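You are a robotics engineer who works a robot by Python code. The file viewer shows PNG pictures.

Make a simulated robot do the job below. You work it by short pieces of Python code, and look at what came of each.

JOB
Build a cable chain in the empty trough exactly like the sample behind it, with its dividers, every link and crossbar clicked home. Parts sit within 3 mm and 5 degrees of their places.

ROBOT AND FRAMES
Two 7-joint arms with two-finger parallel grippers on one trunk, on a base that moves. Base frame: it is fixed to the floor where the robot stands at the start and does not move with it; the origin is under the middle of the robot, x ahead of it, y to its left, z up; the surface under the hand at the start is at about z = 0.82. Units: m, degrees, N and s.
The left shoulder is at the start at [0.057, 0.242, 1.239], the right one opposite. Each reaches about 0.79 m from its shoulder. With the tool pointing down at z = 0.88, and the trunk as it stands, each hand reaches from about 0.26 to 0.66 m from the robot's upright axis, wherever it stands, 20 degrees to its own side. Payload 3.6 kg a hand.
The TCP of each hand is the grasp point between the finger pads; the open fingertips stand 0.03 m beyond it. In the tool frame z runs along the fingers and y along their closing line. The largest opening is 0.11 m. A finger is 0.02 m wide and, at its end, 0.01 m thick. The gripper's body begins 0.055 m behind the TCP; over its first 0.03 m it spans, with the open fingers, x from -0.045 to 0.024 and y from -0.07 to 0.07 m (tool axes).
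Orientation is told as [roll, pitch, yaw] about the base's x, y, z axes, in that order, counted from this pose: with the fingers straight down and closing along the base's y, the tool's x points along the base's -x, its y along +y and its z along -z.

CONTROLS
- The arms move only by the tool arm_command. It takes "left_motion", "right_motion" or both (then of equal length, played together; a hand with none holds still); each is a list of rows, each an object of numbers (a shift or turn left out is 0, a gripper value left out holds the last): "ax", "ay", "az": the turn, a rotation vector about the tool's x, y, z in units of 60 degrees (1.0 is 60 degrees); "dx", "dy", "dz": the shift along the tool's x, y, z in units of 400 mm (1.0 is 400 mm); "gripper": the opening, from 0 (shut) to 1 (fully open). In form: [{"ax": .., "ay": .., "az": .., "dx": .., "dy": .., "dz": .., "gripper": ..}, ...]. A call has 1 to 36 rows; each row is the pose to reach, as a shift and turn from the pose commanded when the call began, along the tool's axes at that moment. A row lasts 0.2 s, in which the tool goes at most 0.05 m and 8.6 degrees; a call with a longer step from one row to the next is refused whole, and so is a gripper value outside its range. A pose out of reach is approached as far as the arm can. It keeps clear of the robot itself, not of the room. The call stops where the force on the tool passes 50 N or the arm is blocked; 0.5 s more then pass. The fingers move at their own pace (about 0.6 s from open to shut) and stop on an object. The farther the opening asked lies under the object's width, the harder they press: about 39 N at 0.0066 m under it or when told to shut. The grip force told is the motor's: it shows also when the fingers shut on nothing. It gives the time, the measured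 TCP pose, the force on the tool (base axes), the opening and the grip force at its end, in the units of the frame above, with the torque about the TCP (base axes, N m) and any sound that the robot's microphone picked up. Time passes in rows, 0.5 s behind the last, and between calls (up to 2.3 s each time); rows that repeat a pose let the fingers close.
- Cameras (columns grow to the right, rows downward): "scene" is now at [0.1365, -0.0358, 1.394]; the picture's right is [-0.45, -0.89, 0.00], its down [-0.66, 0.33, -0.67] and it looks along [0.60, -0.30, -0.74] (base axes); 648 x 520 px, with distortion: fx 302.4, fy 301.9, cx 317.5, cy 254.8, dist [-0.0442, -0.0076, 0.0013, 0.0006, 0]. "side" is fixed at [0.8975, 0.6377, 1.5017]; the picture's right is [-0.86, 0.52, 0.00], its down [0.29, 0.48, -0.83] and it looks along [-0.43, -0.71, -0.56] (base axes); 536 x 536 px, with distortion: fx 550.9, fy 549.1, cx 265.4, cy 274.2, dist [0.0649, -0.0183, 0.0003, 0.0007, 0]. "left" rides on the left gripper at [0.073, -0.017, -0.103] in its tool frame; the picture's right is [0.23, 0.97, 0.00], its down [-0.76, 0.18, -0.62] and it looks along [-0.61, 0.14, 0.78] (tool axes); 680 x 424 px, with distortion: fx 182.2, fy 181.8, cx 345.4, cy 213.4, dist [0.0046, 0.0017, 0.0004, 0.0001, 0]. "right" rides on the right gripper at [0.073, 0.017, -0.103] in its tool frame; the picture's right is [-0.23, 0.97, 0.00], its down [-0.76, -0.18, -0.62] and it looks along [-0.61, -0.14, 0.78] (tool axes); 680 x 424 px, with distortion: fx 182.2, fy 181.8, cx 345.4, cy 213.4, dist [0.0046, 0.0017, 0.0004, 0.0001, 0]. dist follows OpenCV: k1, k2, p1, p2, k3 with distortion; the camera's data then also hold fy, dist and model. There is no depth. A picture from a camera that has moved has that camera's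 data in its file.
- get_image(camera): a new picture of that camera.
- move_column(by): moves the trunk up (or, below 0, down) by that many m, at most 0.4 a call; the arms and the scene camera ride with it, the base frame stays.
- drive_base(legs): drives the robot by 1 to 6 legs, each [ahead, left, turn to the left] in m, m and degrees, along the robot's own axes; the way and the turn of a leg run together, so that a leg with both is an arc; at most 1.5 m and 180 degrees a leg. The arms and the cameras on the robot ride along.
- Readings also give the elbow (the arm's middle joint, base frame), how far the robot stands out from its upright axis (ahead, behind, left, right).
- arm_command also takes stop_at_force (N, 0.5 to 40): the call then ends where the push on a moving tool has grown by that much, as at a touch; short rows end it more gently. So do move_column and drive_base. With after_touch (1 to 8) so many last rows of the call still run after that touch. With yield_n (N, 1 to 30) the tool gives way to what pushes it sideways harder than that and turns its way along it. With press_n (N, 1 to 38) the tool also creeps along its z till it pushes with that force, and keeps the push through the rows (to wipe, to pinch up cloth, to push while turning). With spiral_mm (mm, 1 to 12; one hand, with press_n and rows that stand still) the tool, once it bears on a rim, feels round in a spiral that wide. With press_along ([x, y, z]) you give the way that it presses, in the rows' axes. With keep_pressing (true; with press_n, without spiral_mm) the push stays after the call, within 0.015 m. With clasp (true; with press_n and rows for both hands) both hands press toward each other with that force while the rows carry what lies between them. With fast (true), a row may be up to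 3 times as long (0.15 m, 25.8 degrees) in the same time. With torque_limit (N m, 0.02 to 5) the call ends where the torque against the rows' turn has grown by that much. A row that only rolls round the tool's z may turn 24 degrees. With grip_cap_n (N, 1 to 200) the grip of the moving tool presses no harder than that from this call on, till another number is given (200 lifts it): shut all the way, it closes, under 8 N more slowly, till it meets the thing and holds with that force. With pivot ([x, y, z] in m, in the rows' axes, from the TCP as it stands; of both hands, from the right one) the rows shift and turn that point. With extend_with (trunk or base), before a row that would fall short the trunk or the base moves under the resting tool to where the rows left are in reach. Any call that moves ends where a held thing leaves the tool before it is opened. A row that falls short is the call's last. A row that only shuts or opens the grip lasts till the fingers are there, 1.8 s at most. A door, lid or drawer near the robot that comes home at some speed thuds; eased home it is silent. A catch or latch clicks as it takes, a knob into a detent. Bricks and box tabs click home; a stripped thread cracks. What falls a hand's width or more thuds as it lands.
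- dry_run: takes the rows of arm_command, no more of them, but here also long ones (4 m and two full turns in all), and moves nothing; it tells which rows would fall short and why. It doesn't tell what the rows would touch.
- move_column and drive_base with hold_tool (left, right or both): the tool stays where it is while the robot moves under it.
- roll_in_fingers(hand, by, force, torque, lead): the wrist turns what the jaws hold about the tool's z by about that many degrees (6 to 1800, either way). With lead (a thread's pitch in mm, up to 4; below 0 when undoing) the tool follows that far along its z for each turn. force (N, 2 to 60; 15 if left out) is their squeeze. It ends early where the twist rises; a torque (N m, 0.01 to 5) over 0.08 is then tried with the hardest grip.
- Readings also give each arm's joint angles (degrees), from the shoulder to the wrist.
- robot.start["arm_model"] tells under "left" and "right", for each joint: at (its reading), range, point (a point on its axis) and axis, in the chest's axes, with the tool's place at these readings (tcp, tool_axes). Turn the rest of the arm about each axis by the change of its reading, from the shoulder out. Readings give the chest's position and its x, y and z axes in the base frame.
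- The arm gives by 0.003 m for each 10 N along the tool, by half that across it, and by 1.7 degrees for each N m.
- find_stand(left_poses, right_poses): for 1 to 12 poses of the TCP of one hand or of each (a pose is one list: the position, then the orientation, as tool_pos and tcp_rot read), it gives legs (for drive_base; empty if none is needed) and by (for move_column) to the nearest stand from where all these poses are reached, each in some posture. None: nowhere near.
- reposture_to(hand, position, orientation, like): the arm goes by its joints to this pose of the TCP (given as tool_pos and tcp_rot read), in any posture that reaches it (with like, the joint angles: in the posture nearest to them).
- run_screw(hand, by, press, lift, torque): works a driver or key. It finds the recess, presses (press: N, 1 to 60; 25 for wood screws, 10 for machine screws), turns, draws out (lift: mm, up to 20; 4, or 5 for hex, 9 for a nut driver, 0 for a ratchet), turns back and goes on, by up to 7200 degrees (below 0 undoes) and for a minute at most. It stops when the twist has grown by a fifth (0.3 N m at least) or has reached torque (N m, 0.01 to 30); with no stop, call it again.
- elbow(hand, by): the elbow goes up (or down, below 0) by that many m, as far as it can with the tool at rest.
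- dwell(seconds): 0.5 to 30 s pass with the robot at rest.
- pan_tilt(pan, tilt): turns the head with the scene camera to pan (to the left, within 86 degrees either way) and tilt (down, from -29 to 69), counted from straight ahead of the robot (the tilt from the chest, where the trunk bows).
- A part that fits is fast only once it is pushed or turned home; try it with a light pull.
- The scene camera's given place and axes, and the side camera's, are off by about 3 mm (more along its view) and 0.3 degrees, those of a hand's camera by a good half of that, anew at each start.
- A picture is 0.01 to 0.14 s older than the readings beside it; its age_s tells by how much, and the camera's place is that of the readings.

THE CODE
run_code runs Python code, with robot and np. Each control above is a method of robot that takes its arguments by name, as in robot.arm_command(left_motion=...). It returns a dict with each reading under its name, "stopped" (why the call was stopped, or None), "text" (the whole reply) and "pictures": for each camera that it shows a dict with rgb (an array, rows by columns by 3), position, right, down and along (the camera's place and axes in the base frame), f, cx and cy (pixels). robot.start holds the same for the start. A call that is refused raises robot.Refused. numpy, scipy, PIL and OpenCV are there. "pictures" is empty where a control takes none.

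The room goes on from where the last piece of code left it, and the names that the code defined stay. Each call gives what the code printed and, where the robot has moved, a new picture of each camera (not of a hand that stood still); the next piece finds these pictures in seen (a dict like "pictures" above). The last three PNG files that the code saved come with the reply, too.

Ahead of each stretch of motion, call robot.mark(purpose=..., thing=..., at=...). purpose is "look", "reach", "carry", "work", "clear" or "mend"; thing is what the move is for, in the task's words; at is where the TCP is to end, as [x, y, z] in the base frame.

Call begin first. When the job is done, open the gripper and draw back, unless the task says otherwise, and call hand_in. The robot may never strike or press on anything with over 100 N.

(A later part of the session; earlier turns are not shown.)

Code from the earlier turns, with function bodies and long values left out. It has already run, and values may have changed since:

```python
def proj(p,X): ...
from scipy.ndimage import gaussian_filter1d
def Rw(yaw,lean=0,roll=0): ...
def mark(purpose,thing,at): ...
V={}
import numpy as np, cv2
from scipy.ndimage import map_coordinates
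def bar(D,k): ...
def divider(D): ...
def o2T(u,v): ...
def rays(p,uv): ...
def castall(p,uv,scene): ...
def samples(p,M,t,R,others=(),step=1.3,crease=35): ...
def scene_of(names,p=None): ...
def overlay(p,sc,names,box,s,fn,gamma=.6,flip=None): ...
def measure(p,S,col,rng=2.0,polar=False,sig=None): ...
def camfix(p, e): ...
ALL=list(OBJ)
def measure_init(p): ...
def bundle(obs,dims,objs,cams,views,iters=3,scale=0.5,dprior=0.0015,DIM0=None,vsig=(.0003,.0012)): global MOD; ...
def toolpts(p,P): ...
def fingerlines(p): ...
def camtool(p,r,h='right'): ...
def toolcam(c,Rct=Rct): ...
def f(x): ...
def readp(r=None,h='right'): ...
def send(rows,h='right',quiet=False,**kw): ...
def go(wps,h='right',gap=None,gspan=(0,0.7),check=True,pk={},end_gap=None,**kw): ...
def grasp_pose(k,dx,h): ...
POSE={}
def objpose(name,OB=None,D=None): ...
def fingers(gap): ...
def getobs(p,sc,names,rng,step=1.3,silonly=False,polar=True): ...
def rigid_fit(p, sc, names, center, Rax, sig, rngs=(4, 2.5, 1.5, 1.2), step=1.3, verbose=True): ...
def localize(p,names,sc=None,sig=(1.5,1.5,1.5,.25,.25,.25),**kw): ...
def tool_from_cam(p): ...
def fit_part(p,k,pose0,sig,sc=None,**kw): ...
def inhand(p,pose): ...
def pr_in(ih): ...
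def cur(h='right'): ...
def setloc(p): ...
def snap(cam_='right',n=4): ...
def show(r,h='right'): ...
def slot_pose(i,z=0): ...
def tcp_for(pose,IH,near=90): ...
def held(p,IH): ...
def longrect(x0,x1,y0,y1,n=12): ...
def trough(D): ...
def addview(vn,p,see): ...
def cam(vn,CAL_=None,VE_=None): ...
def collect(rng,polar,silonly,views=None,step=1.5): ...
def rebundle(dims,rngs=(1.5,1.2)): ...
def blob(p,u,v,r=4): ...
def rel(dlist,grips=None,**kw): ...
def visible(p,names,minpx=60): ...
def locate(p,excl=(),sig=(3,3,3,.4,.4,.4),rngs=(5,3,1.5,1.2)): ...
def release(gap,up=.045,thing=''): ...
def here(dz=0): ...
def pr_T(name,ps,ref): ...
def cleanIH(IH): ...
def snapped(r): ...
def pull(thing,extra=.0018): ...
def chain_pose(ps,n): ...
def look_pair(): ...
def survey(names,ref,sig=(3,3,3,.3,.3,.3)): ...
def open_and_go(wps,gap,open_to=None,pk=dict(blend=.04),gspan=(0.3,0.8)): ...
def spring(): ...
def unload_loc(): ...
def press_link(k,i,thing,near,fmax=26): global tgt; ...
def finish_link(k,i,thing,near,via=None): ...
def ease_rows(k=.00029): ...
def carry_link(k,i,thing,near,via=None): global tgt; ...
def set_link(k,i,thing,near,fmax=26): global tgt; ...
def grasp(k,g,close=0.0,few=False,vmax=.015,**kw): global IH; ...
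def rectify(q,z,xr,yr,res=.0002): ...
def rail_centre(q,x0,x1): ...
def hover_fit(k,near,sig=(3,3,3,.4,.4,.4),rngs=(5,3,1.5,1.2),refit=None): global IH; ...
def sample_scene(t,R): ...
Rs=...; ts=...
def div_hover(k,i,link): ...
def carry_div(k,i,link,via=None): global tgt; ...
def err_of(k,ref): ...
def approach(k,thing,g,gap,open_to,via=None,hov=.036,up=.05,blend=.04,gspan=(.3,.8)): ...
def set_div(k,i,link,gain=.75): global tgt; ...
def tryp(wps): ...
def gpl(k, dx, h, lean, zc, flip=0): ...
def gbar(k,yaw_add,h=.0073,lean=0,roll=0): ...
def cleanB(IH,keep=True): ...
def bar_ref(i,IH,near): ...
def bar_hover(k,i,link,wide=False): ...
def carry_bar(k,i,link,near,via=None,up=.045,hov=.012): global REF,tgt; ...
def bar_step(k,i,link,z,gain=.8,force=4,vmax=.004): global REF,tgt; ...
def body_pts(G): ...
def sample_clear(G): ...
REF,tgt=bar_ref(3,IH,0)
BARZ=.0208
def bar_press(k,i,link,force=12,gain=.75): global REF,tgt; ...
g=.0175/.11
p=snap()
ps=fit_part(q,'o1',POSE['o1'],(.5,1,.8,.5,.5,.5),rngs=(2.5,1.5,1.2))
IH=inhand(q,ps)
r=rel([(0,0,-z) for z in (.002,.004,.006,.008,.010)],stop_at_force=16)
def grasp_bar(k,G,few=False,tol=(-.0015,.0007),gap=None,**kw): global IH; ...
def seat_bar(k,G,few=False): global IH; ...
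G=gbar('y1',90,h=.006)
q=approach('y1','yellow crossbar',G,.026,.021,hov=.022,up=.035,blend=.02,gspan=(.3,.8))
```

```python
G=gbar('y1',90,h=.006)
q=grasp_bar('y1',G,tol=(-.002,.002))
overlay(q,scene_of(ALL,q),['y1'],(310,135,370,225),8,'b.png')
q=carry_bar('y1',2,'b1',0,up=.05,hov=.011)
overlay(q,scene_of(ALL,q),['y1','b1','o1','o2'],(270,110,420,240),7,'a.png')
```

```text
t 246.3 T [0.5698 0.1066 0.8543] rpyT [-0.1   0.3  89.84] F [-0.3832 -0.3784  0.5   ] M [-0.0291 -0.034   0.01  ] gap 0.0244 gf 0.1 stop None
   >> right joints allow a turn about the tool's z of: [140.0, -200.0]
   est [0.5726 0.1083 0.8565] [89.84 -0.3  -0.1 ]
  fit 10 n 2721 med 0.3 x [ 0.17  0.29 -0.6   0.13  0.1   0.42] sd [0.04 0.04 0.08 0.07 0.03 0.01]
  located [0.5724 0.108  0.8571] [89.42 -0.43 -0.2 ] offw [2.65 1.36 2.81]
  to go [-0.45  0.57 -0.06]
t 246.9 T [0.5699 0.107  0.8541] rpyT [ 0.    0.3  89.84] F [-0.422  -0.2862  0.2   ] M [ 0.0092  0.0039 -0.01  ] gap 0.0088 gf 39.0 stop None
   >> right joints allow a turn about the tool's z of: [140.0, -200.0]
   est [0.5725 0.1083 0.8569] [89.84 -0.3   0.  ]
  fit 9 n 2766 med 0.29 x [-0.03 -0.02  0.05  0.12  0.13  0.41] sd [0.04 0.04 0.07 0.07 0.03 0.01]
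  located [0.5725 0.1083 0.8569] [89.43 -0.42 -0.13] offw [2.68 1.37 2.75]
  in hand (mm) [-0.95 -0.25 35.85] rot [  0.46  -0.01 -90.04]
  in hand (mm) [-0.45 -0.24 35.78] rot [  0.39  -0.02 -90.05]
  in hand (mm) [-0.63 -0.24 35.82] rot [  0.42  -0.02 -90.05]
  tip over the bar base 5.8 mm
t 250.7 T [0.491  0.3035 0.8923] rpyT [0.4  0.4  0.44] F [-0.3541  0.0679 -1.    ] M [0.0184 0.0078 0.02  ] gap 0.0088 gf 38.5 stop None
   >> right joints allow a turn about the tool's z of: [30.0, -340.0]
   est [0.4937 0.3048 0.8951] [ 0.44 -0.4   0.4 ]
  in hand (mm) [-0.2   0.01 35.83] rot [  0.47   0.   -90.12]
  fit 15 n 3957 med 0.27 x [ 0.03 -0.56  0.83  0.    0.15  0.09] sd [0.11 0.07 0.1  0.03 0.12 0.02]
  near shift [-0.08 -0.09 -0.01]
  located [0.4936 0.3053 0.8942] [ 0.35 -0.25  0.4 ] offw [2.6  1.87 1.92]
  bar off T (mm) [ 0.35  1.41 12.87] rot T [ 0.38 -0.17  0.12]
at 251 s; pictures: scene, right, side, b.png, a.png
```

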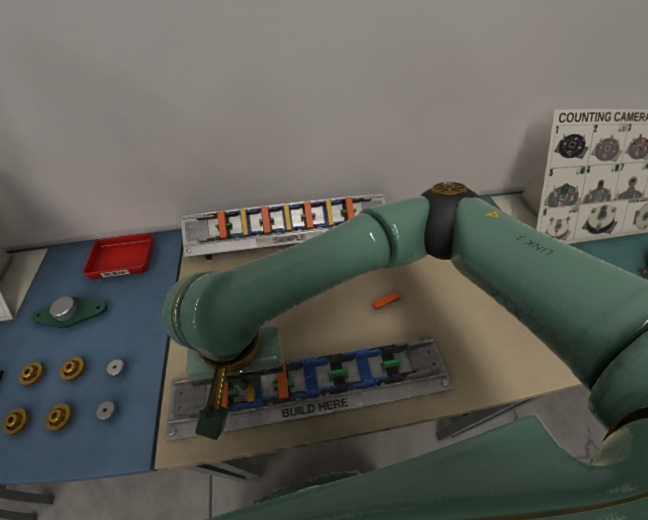

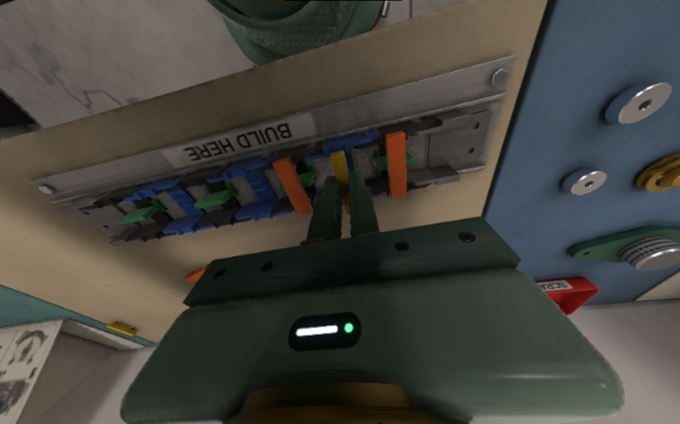

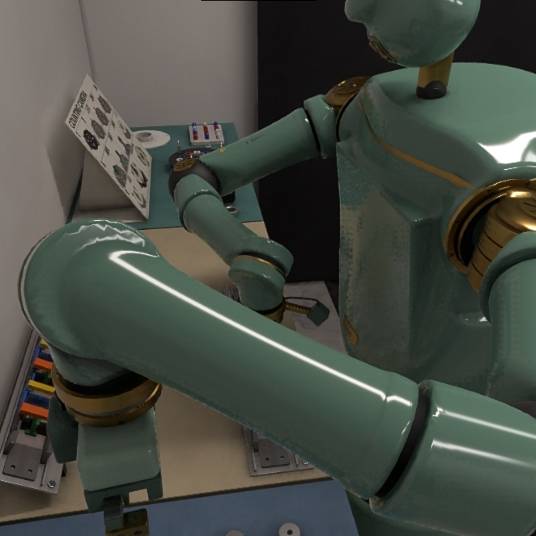

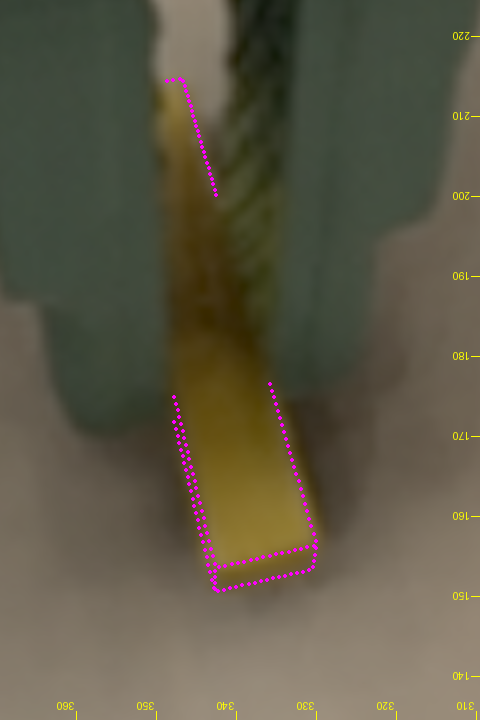

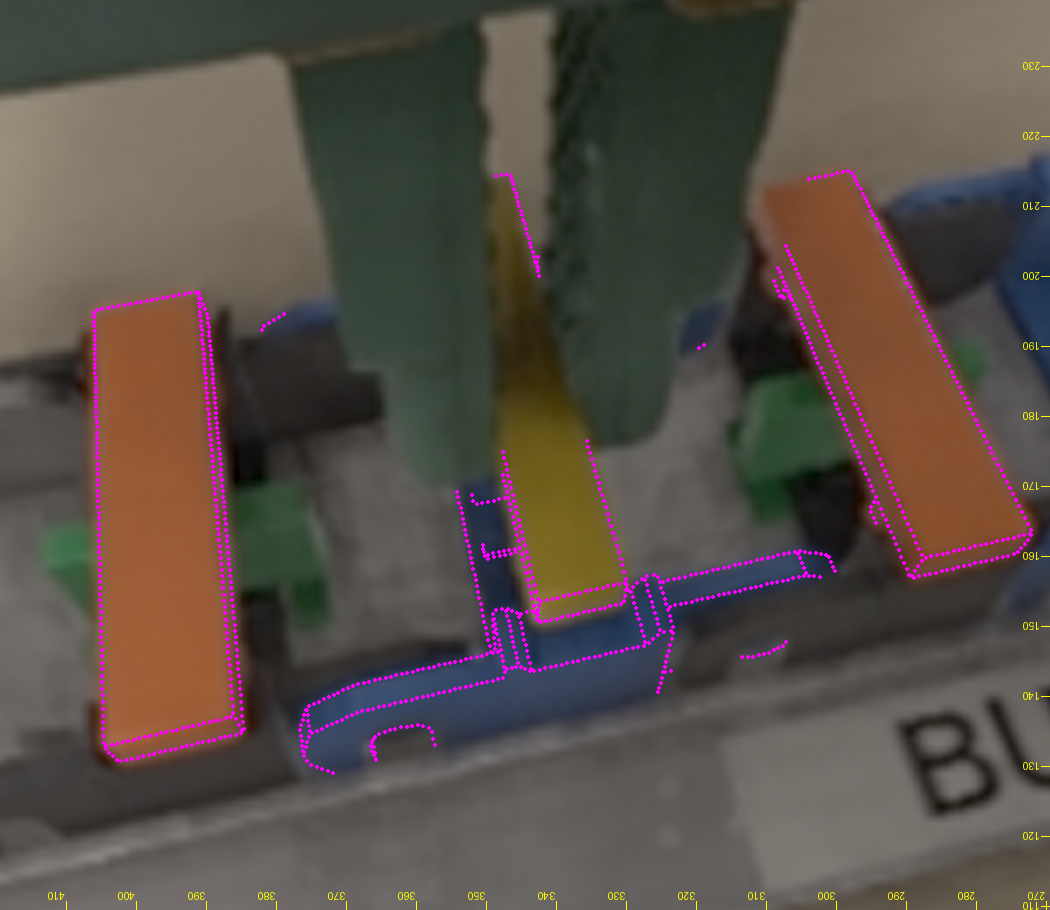

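```python
IH[0][0]=-.0004; IH[0][1]=-.00015
def set_bar(k,i,link,force=14):
    q=bar_step(k,i,link,.006); e=POSE[k][0]-REF[0]
    assert np.abs(e[:2]).max()<.0016
    return bar_press(k,i,link,force=force)
q=set_bar('y1',2,'b1')
```

```text
t 251.9 T [0.4901 0.3006 0.8863] rpyT [0.2  0.7  0.24] F [ 0.4172 -0.4753 -0.5   ] M [-0.0223  0.0015 -0.01  ] gap 0.0088 gf 38.9 stop None
   >> right joints allow a turn about the tool's z of: [30.0, -330.0]
   est [0.4927 0.3024 0.8882] [ 0.24 -0.7   0.2 ]
  in hand (mm) [-0.19 -0.17 35.81] rot [  0.45   0.04 -90.12]
  fit 15 n 4061 med 0.27 x [ 0.1  -1.35  0.6   0.08  0.22  0.1 ] sd [0.09 0.07 0.09 0.03 0.11 0.02]
  near shift [-0.06 -0.12 -0.02]
  located [0.4925 0.3037 0.8876] [ 0.14 -0.48  0.12] offw [2.46 3.13 1.3 ]
  bar off T (mm) [-1.11 -0.31  6.26] rot T [ 0.11  0.06 -0.1 ]
t 253.8 T [0.4919 0.3016 0.8801] rpyT [0.3  0.6  0.24] F [-1.1789  2.5417  1.9   ] M [-0.0407 -0.0063 -0.04  ] gap 0.0088 gf 38.9 stop stopped in row 7 (right hand): the force on the tool changed by as much as was asked; the commanded pose now lies on the row's line, as far along as the tool got
   >> right joints allow a turn about the tool's z of: [30.0, -330.0] | heard: snap | stopped in row 7 (right hand): the force on the tool changed by as much as was asked; the commanded pose now lies on the row's line, as far along as the tool got
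   est [0.4944 0.3047 0.8814] [ 0.24 -0.6   0.3 ]
['heard: snap']
  in hand (mm) [-0.24  0.07 35.82] rot [  0.44  -0.01 -90.14]
  fit 15 n 3967 med 0.29 x [ 1.    0.61 -0.3   0.09  0.18  0.1 ] sd [0.08 0.06 0.09 0.03 0.11 0.02]
  near shift [-0.11 -0.05 -0.03]
  located [0.4933 0.3041 0.8817] [ 0.14 -0.42  0.21] offw [1.38 2.48 1.58]
  bar off T (mm) [-0.29  0.1   0.34] rot T [ 0.19 -0.01 -0.09]
at 254 s; pictures: scene, right, side
```

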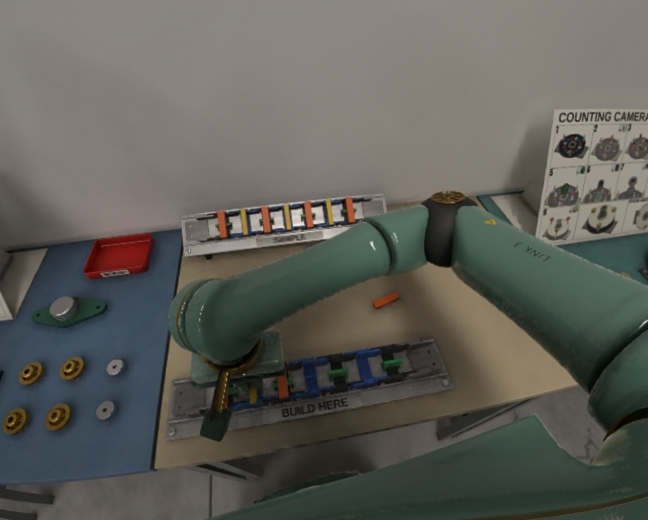

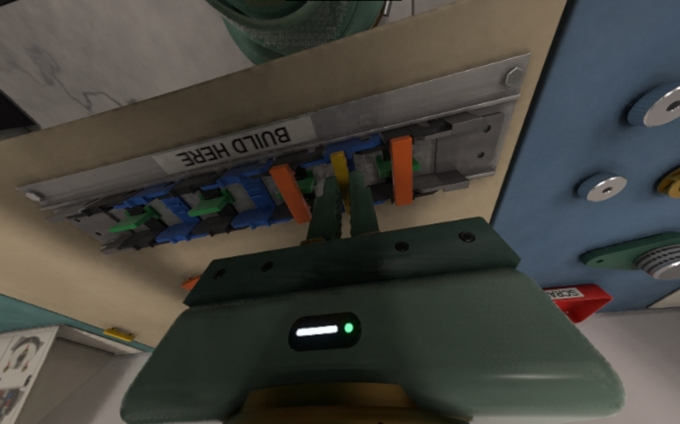

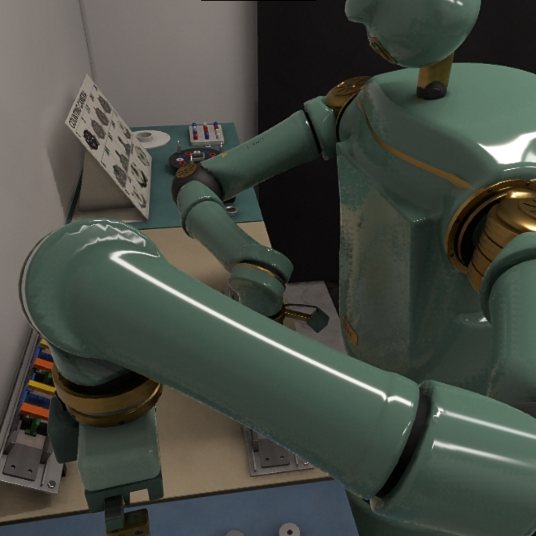

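```python
POSE['y1']=slot_pose(2,BARZ)
G=gbar('o4',-90,h=.0077); print(G,sample_clear(G))
q=approach('o4','orange crossbar',G,.028,.017,hov=.022,up=.035,blend=.02,gspan=(.3,.8))
overlay(q,scene_of(ALL,q),['o4'],(290,100,400,220),6,'a.png')
```

```text
[ 0.7328  0.0245  0.8587 -7.3875  0.      0.    ] 0.02679761526456327
t 257.5 T [0.7318 0.0208 0.8786] rpyT [-0.1   0.3  -7.16] F [ 0.4851 -0.1212 -0.2   ] M [-0.0223  0.0015 -0.02  ] gap 0.0278 gf 0.0 stop None
   >> right joints allow a turn about the tool's z of: [90.0, -260.0]
   est [0.7332 0.0233 0.8802] [-7.16 -0.3  -0.1 ]
  fit ['o4'] n 157 med 0.09 x [-1.29  0.59 -0.14 -0.01  0.    0.09] sd [0.4  0.38 0.88 0.39 0.39 0.25]
   o4 off (mm, own axes) [0.01 0.   0.  ] rot [-0.    0.    0.07]
  located [0.7345 0.0227 0.8803] [-7.26 -0.3  -0.09] offw [2.67 1.89 1.72]
  to go [-0.0017  0.0018 -0.0216 -0.1318  0.2986  0.0858]
at 257 s; pictures: scene, right, side, a.png
```

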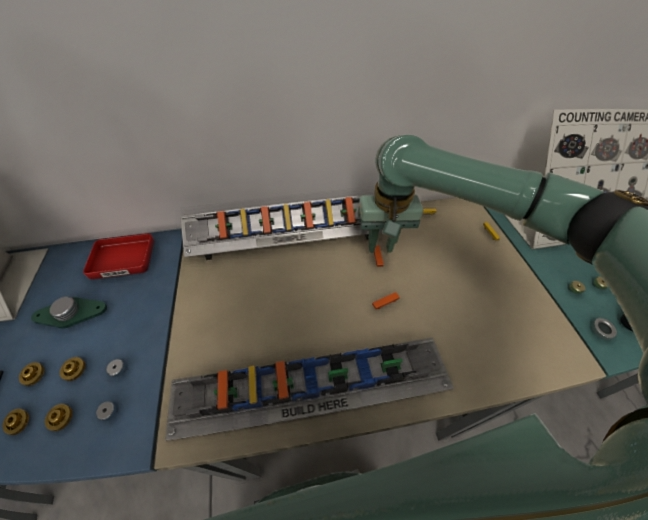

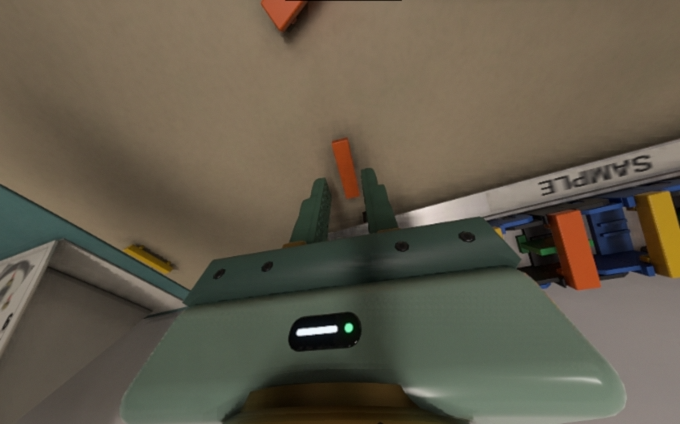

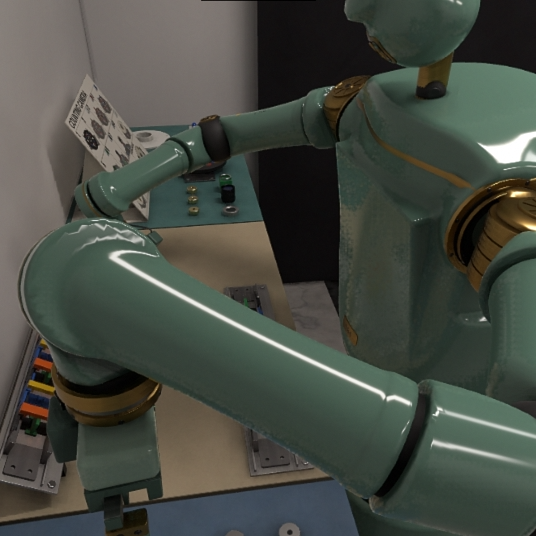

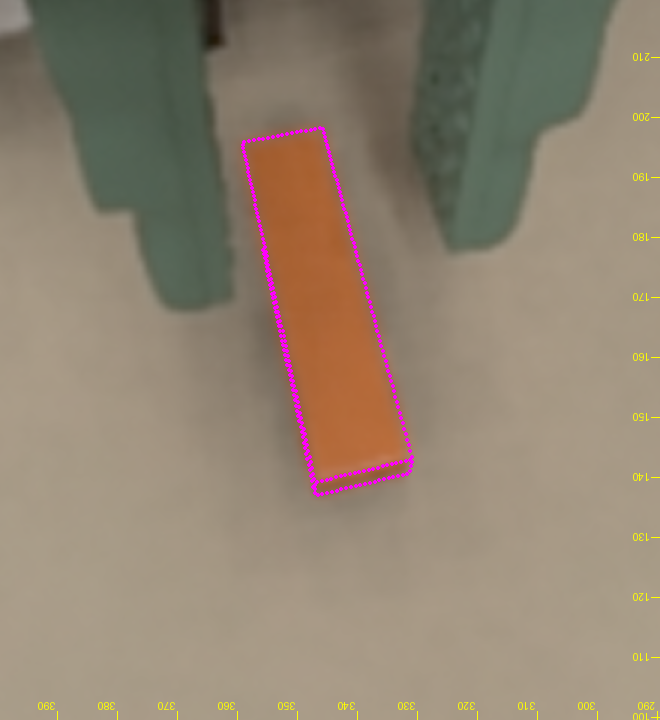

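```python
_loc0=locate
def locate(p,excl=(),sig=(3,3,3,.4,.4,.4),rngs=(5,3,1.5,1.2)):
    names=[k for k in visible(p,ALL) if k not in excl and k!='trough']; sc=scene_of(ALL,p)
    if p['tcp'][0]>.68 and p['tcp'][1]>-.1:
        S=sample_scene(ts,Rs); sc.update(S)
        for k,v in S.items():
            u=proj(p,v[1][None])[0]
            if k[0] in'kb' and 20<u[0]<660 and 20<u[1]<400 and (v[1]-p['position'])@p['along']>.03 and np.linalg.norm(v[1]-p['position'])<.3: names.append(k)
    return localize(p,names,sc=sc,sig=sig,rngs=rngs)
q2=locate(q); print(np.round(1000*(q2['tcp']-q['tcp']),2))
sc=scene_of(ALL,q2); sc.update(sample_scene(ts,Rs)); overlay(q2,sc,['kS5','bS4','bS6','oS5','yS4'],(480,170,680,310),6,'b.png')
```

```text
fit 5 n 1087 med 0.29 x [ 0.67 -0.19 -1.57 -0.05  0.08 -0.03] sd [0.23 0.16 0.37 0.12 0.15 0.07]
[-0.67  0.18  1.57]
at 257 s; pictures: b.png
```

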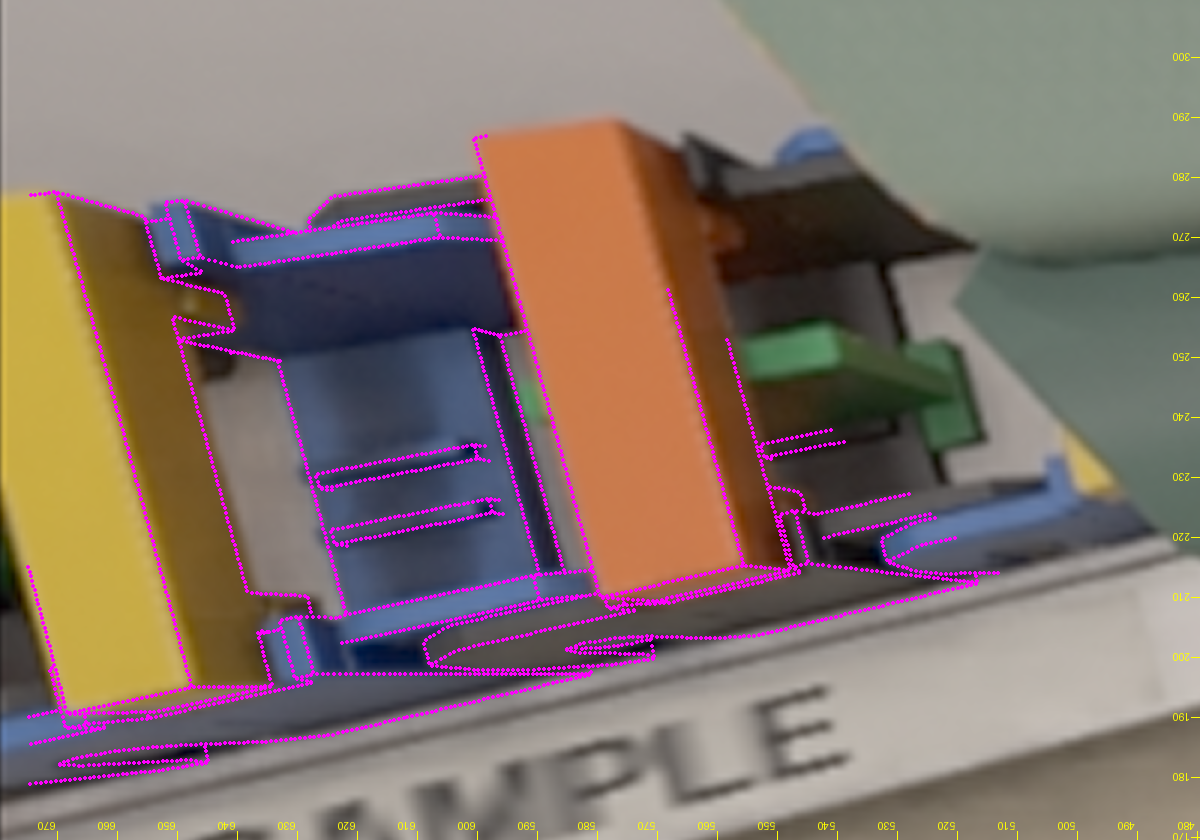

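```python
setloc(tool_from_cam(dict(q,position=q['position']+.6*(q2['tcp']-q['tcp']))))
G=gbar('o4',-90,h=.008)
q=grasp_bar('o4',G,few=True,tol=(-.0015,.0007))
overlay(q,scene_of(ALL,q),['o4'],(310,135,370,225),8,'b.png')
```

```text
located [0.7341 0.0228 0.8813] [-7.26 -0.3  -0.09] offw [2.26 2.   2.66]
t 258.7 T [0.73   0.0227 0.8567] rpyT [-0.1  -0.2  -7.26] F [-1.2902 -0.5434 -0.5   ] M [ 0.0262 -0.0107 -0.02  ] gap 0.0278 gf 0.0 stop None
   >> right joints allow a turn about the tool's z of: [90.0, -260.0]
   est [0.7323 0.0247 0.8594] [-7.26  0.2  -0.1 ]
  fit 5 n 826 med 0.57 x [-0.6  -1.37  0.14 -0.15 -0.23  0.17] sd [0.2  0.15 0.39 0.14 0.19 0.09]
  located [0.7329 0.0261 0.8592] [-7.43 -0.04  0.02] offw [2.87 3.37 2.52]
  to go [-0.09 -1.64 -0.17]
t 259.3 T [0.7294 0.0234 0.8568] rpyT [-0.1  -0.1  -7.26] F [-0.0388  0.0922  1.1   ] M [-0.0078  0.0184  0.04  ] gap 0.0126 gf 38.8 stop None
   >> right joints allow a turn about the tool's z of: [90.0, -260.0]
   est [0.7323 0.0268 0.8593] [-7.26  0.1  -0.1 ]
  fit 5 n 937 med 0.27 x [ 0.4   1.48 -2.21  0.01  0.01 -0.03] sd [0.18 0.12 0.32 0.11 0.12 0.06]
  located [0.7318 0.0253 0.8615] [-7.23  0.11 -0.1 ] offw [2.46 1.9  4.73]
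  in hand (mm) [-0.9  -0.51 40.32] rot [ 0.06 -0.04 90.3 ]
  in hand (mm) [-0.79 -0.49 40.14] rot [ 0.12 -0.03 90.29]
  in hand (mm) [-0.85 -0.5  40.23] rot [ 0.09 -0.03 90.29]
  tip over the bar base 10.2 mm
at 259 s; pictures: scene, right, side, b.png
```

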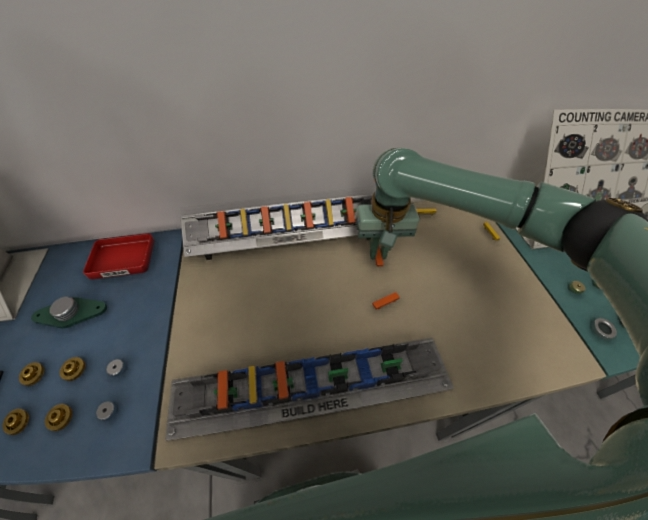

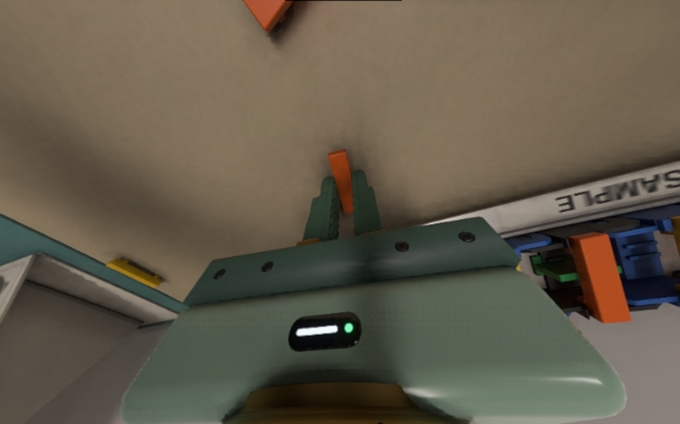

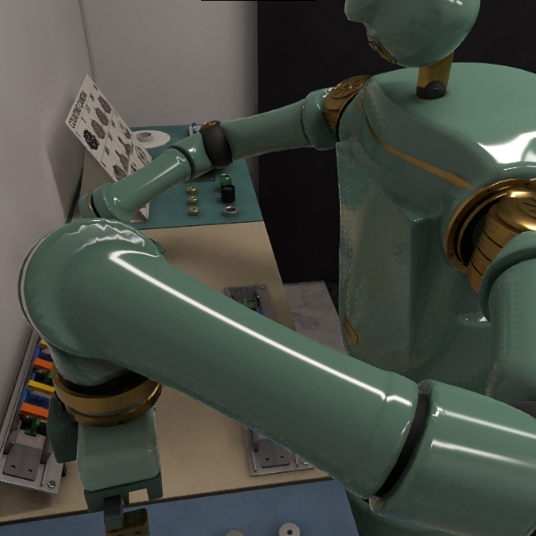

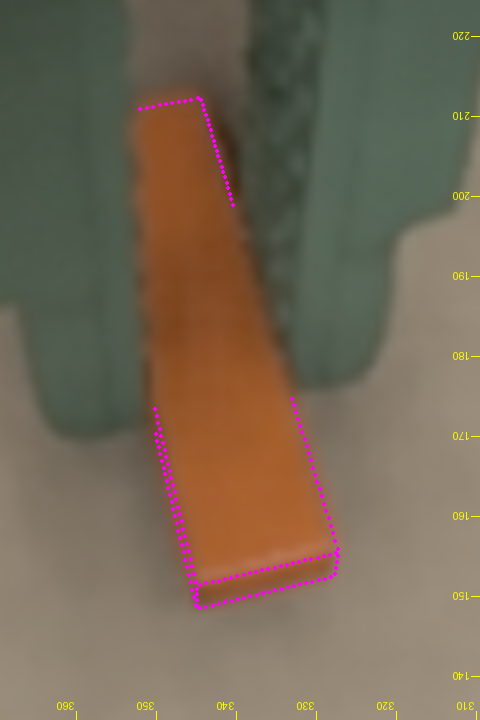

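```python
locate=_loc0
def ends(p,col='o',ih=None,w=.003):
    # silhouette of the near end's lower edge and the far end's top edge, as shifts along the image of the centre line
    a=(p['f32'] if 'f32' in p else p['rgb']).astype(np.float32)
    f=(a[...,0]-a[...,2])/(a.sum(2)+30)
    out=[]
    for X0,ys in (((.02775,.0368-.0059),(-w,w)),((-.02775,.0368-.012),(-.004,-.001) if col=='o' else (-.0035,-.002))):
        vals=[]
        for y in np.linspace(*ys,7):
            xs=np.linspace(-.012,.012,97); P=np.c_[X0[0]+xs,np.full(97,y),np.full(97,X0[1])]
            u=proj(p,p['tcp']+P@p['Rt'].T); v=map_coordinates(f,[u[:,1],u[:,0]],order=3); d=np.gradient(gaussian_filter1d(v,2))*(-np.sign(X0[0]))
            j=np.argmax(d[4:-4])+4; s=slice(max(j-6,0),j+7); ww=np.maximum(d[s]-.4*d[j],0); vals.append((xs[s]*ww).sum()/ww.sum())
        out.append(1000*np.median(vals))
    return np.array(out)
# apparent shifts: near = dx - k1*dz, far = dx - k2*dz   (dz: the bar lies farther from the hand)
k1=(.02775-.073)/(.0309+.103); k2=(-.02775-.073)/(.0248+.103)
for n in ('o2g','o1g','o4g'):
    e=ends(V[n]); dz=(e[0]-e[1])/(k2-k1); print(n,np.round(e,2),'dx',round(e[0]+k1*dz,2),'z',round(36.8+dz,2))
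```

```text
o2g [-1.52 -1.18] dx -1.78 z 37.57
o1g [1.32 0.67] dx 1.8 z 35.37
o4g [0.24 0.55] dx 0.01 z 37.48
at 259 s; pictures: none, as the robot has not moved
```

```python
def seat_from_ends(p,col='o'):
    e=ends(p,col); dz=(e[0]-e[1])/(k2-k1); return (e[0]+k1*dz+.6)/1000,(36.8+dz-.5)/1000
IH=(np.array([.0007,-.0002,.037]),cleanB(IH)[1])
setloc(tool_from_cam(dict(q,position=q['position']+[0,0,-.0028])))
q=carry_bar('o4',5,'k3',0,up=.048,hov=.011); print(np.round(1000*np.array(seat_from_ends(q)),2))
overlay(q,scene_of(ALL,q),['o4','k3','g3','b2','b3','o1'],(270,110,470,240),6,'a.png')
```

```text
located [0.7318 0.0253 0.8587] [-7.23  0.11 -0.1 ] offw [2.46 1.9  1.93]
t 262.1 T [0.4915 0.1644 0.889 ] rpyT [-0.3  -0.1  -0.06] F [0.3977 0.6015 0.    ] M [ 0.0131 -0.0053 -0.04  ] gap 0.0128 gf 39.1 stop None
   >> right joints allow a turn about the tool's z of: [30.0, -330.0]
   est [0.494  0.1663 0.8909] [-0.06  0.1  -0.3 ]
  in hand (mm) [ 0.62  0.08 36.99] rot [ 0.15  0.   90.  ]
  fit 16 n 4335 med 0.3 x [-0.57 -1.56 -0.12 -0.07 -0.04  0.1 ] sd [0.08 0.07 0.07 0.03 0.09 0.02]
  near shift [0.03 0.04 0.03]
  located [0.4946 0.1679 0.8911] [-0.16  0.06 -0.23] offw [3.05 3.48 2.07]
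  bar off T (mm) [-0.23  1.56  8.54] rot T [-0.23  0.03 -0.34]
[ 2.26 35.82]
at 262 s; pictures: scene, right, side, a.png
```

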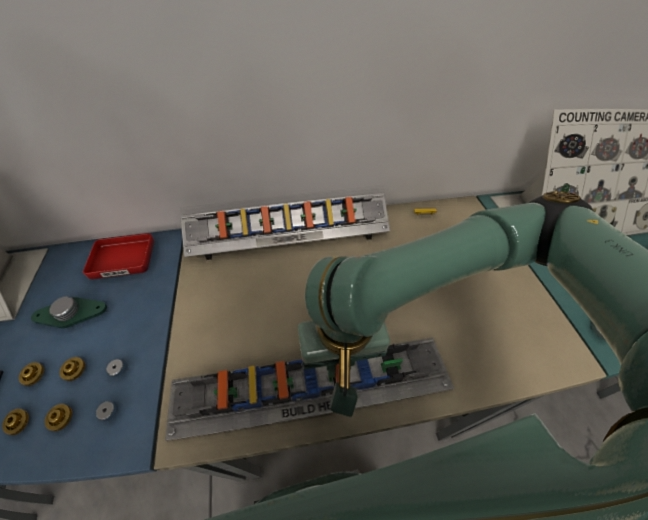

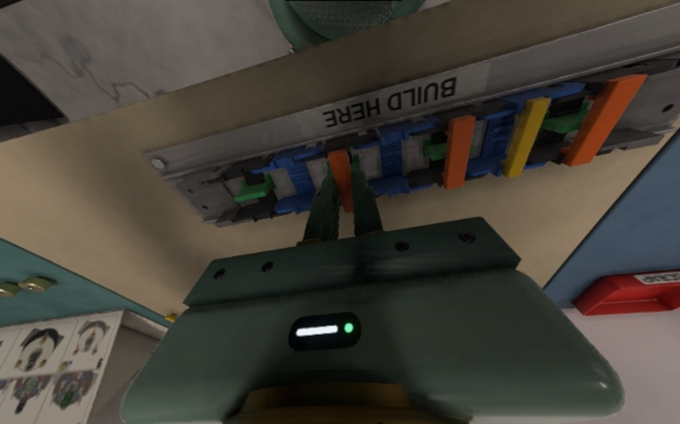

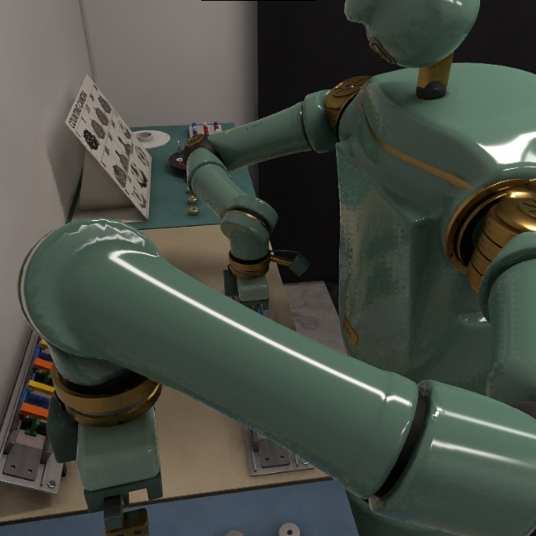

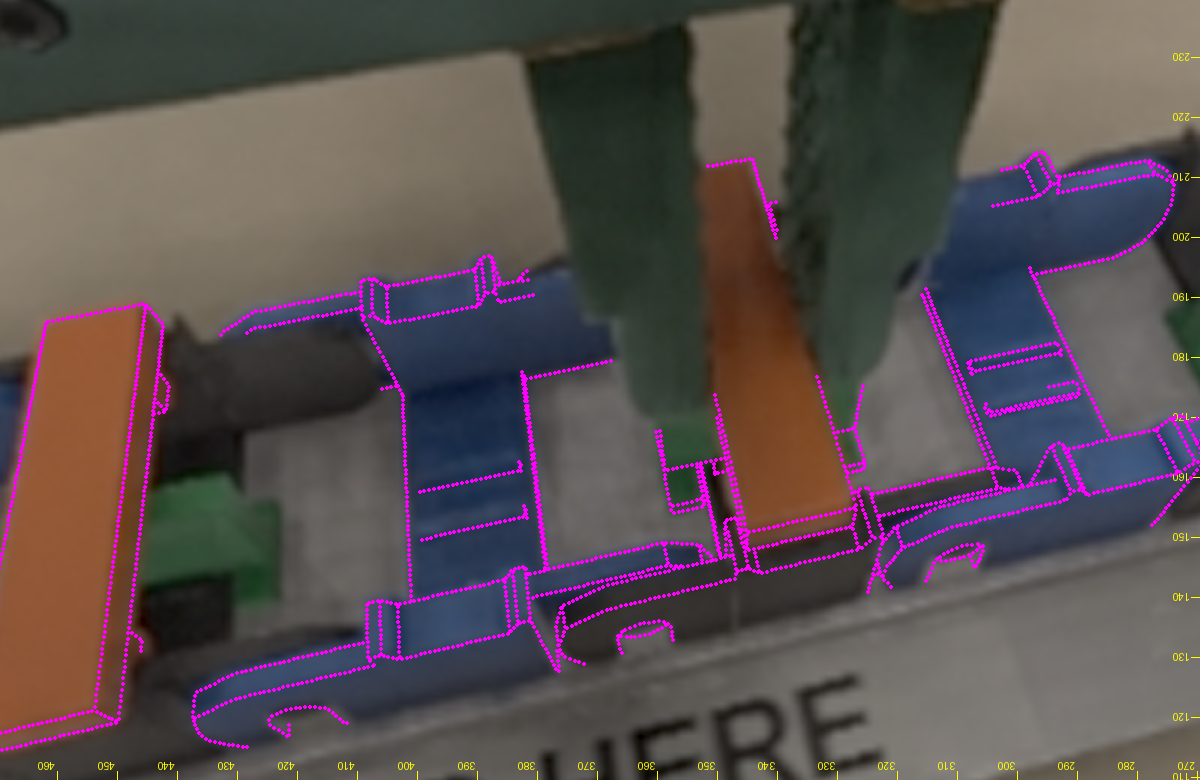

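```python
q=set_bar('o4',5,'k3')
```

```text
t 263.1 T [0.4937 0.164  0.8895] rpyT [0.4  0.   0.54] F [0.2765 0.1164 0.2   ] M [-0.0276 -0.0116  0.03  ] gap 0.0128 gf 39.3 stop None
   >> right joints allow a turn about the tool's z of: [30.0, -330.0]
   est [0.4967 0.1674 0.8916] [ 0.54 -0.    0.4 ]
  in hand (mm) [ 0.61  0.1  36.99] rot [ 0.15 -0.   90.  ]
  fit 17 n 4685 med 0.31 x [0.59 0.99 0.85 0.1  0.14 0.2 ] sd [0.08 0.07 0.06 0.03 0.08 0.02]
  near shift [ 0.07 -0.11 -0.  ]
  located [0.4962 0.1664 0.8907] [0.34 0.14 0.3 ] offw [2.51 2.42 1.21]
  bar off T (mm) [1.4  0.43 8.19] rot T [ 0.3  -0.05  0.16]
t 265.0 T [0.4919 0.1631 0.8825] rpyT [0.3  0.1  0.54] F [-3.4246  0.4023  1.7   ] M [-0.0985  0.0019  0.01  ] gap 0.0128 gf 38.6 stop stopped in row 7 (right hand): the force on the tool changed by as much as was asked; the commanded pose now lies on the row's line, as far along as the tool got
   >> right joints allow a turn about the tool's z of: [30.0, -330.0] | heard: snap | stopped in row 7 (right hand): the force on the tool changed by as much as was asked; the commanded pose now lies on the row's line, as far along as the tool got
   est [0.4945 0.1655 0.8837] [ 0.54 -0.1   0.3 ]
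['heard: snap']
  in hand (mm) [ 0.56 -0.18 36.98] rot [ 0.12 -0.02 89.84]
  fit 16 n 4267 med 0.34 x [ 0.57 -0.44 -0.45  0.15  0.16  0.22] sd [0.07 0.07 0.07 0.03 0.08 0.02]
  near shift [-0.08 -0.02  0.03]
  located [0.4938 0.166  0.8842] [0.32 0.06 0.15] offw [1.88 2.85 1.69]
  bar off T (mm) [-0.98 -0.06  1.66] rot T [0.15 0.03 0.14]
at 265 s; pictures: scene, right, side
```

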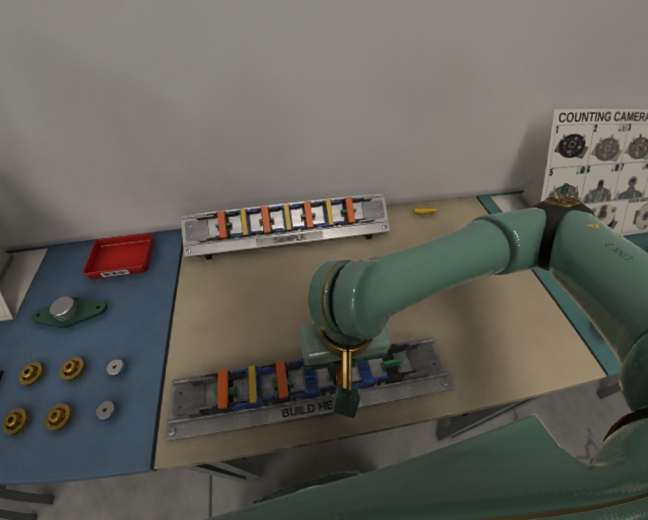

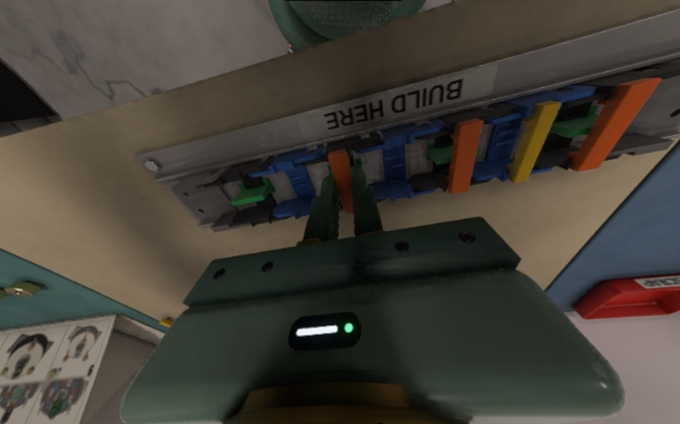

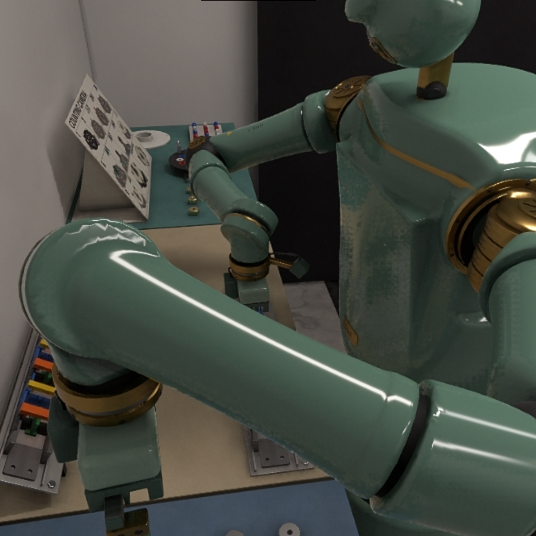

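```python
POSE['o4']=slot_pose(5,BARZ)
for k,ya,lean,roll in (('o3',-90,0,0),('o3',90,0,0),('y3',-90,0,0),('y3',-90,0,6),('y3',-90,0,-6),('y2',90,0,-18),('y2',-90,0,18)):
    G=gbar(k,ya,lean=lean,roll=roll)
    tx=tryp([here(.03),G+[0,0,.05,0,0,0],G]); print(k,ya,lean,roll,np.round(Rw(*G[3:])[:,2],2),tx[:250].replace('\n',' | '))
```

```text
o3 -90 0 0 [ 0.  0. -1.] every row is in reach
o3 90 0 0 [ 0.  0. -1.] every row is in reach
y3 -90 0 0 [ 0.  0. -1.] every row is in reach
y3 -90 0 6 [-0.01  0.1  -0.99] every row is in reach
y3 -90 0 -6 [ 0.01 -0.1  -0.99] every row is in reach
y2 90 0 -18 [ 0.31 -0.04 -0.95] every row is in reach
y2 -90 0 18 [ 0.31 -0.04 -0.95] every row is in reach
at 265 s; pictures: scene, side
```

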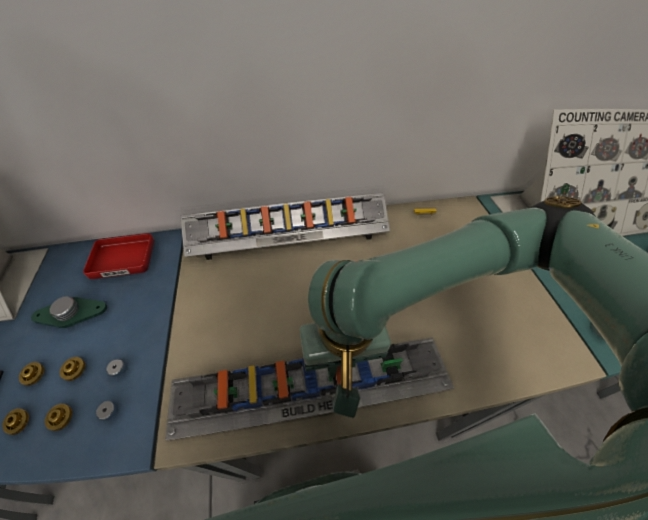

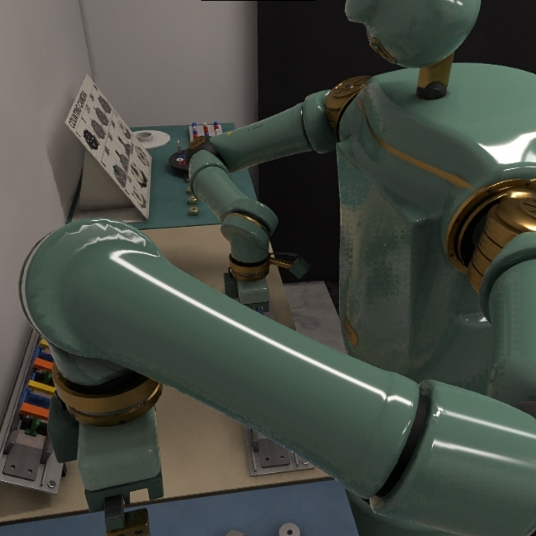

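```python
G=gbar('o3',-90,h=.0077)
q=approach('o3','orange crossbar',G,.028,.021,hov=.022,up=.035,blend=.02,gspan=(.3,.8))
for k,i in (('o4',5),('o1',3)):
    if k in visible(q,ALL):
        ps=fit_part(q,k,POSE[k],(1,1,1.5,1,1,1),rngs=(2,1.2),verbose=True); pr_T(k,ps,slot_pose(i,BARZ))
overlay(q,scene_of(ALL,q),['o3'],(290,100,400,220),6,'a.png')
```

```text
t 268.4 T [0.6145 0.0394 0.8811] rpyT [  0.1    0.   -72.56] F [ 0.1067  0.2619 -0.6   ] M [0.0199 0.0301 0.    ] gap 0.0279 gf 0.0 stop None
   >> right joints allow a turn about the tool's z of: [0.0, -340.0]
   est [0.6164 0.0422 0.8828] [-72.56  -0.     0.1 ]
  fit 5 n 2039 med 0.28 x [-1.84  0.39 -0.61 -0.25 -0.07  0.33] sd [0.08 0.15 0.22 0.08 0.08 0.05]
   o3 off (mm, own axes) [-0.01  0.12 -0.  ] rot [ 0.    0.   -0.43]
  located [0.6182 0.0418 0.8834] [-72.89  -0.26   0.11] offw [3.72 2.45 2.29]
  to go [ 0.001   0.0008 -0.0246  0.1953  0.2595 -0.1058]
at 268 s; pictures: scene, right, side, a.png
```

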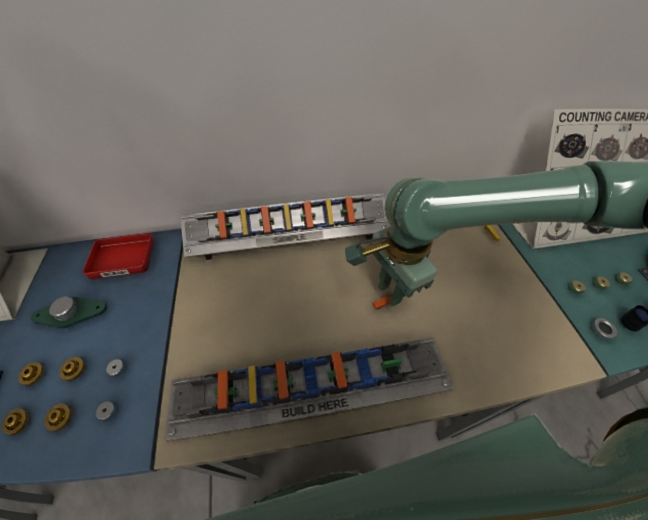

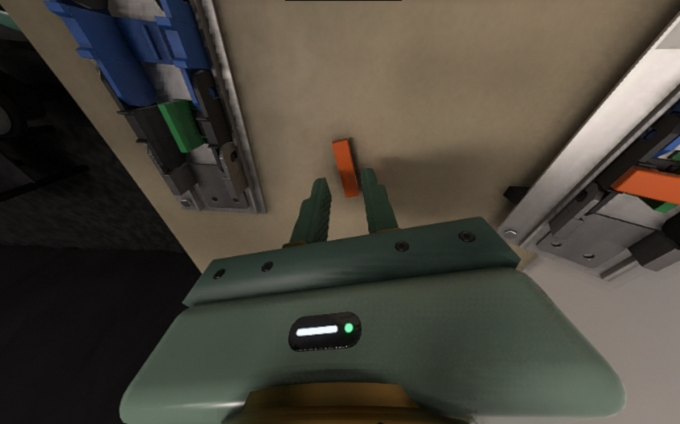

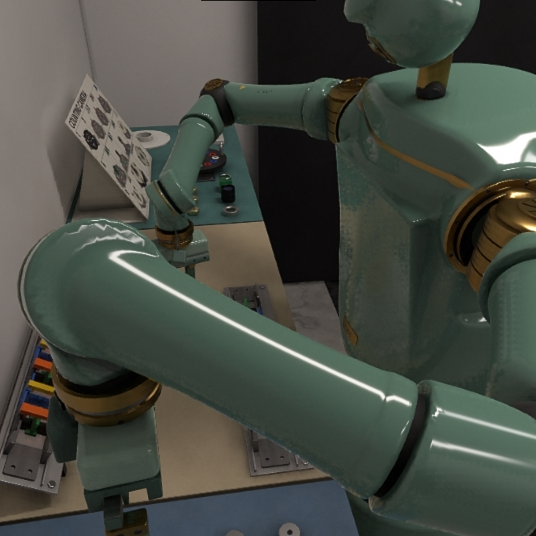

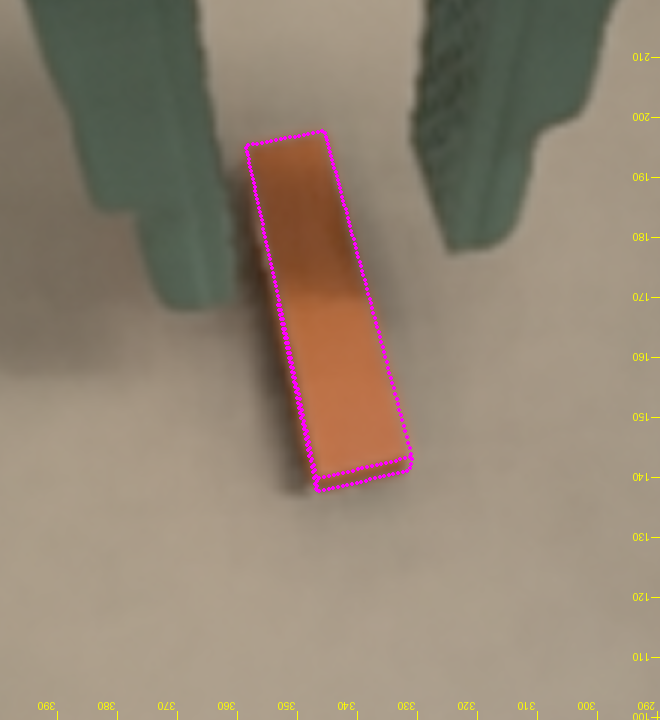

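```python
G=gbar('o3',-90,h=.0078)
q=grasp_bar('o3',G,tol=(-.0015,.0008)); print(np.round(1000*np.array(seat_from_ends(q)),2))
overlay(q,scene_of(ALL,q),['o3'],(310,135,370,225),8,'b.png')
```

```text
t 269.8 T [0.619  0.0404 0.8557] rpyT [  0.    -0.1  -73.06] F [ 0.5725 -0.844  -0.2   ] M [ 0.0301 -0.0199  0.01  ] gap 0.0279 gf 0.0 stop None
   >> right joints allow a turn about the tool's z of: [0.0, -340.0]
   est [0.6228 0.0429 0.858 ] [-73.06   0.1    0.  ]
  fit 5 n 2175 med 0.28 x [ 0.96  0.02  0.16 -0.26 -0.01  0.32] sd [0.07 0.11 0.16 0.06 0.06 0.04]
  located [0.6218 0.0429 0.8578] [-73.38  -0.15   0.06] offw [2.76 2.43 2.13]
  to go [-2.67 -0.1   1.01]
t 270.8 T [0.6182 0.0409 0.857 ] rpyT [  0.     0.   -72.96] F [-0.3298 -0.2474  1.2   ] M [-0.0092 -0.0039  0.    ] gap 0.0128 gf 38.9 stop None
   >> right joints allow a turn about the tool's z of: [0.0, -340.0]
   est [0.621  0.0433 0.8591] [-72.96  -0.     0.  ]
  fit 4 n 2044 med 0.28 x [ 0.17  0.55  0.77 -0.16 -0.04  0.37] sd [0.1  0.15 0.23 0.06 0.07 0.06]
  located [0.6208 0.0427 0.8584] [-73.33  -0.16   0.01] offw [2.59 1.89 1.36]
  in hand (mm) [ 0.37 -0.6  37.42] rot [-0.02 -0.03 90.46]
  in hand (mm) [ 0.45 -0.59 37.36] rot [ 0.04 -0.03 90.45]
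  in hand (mm) [ 0.41 -0.6  37.39] rot [ 0.01 -0.03 90.46]
  tip over the bar base 7.4 mm
[ 0.37 38.51]
at 271 s; pictures: scene, right, side, b.png
```

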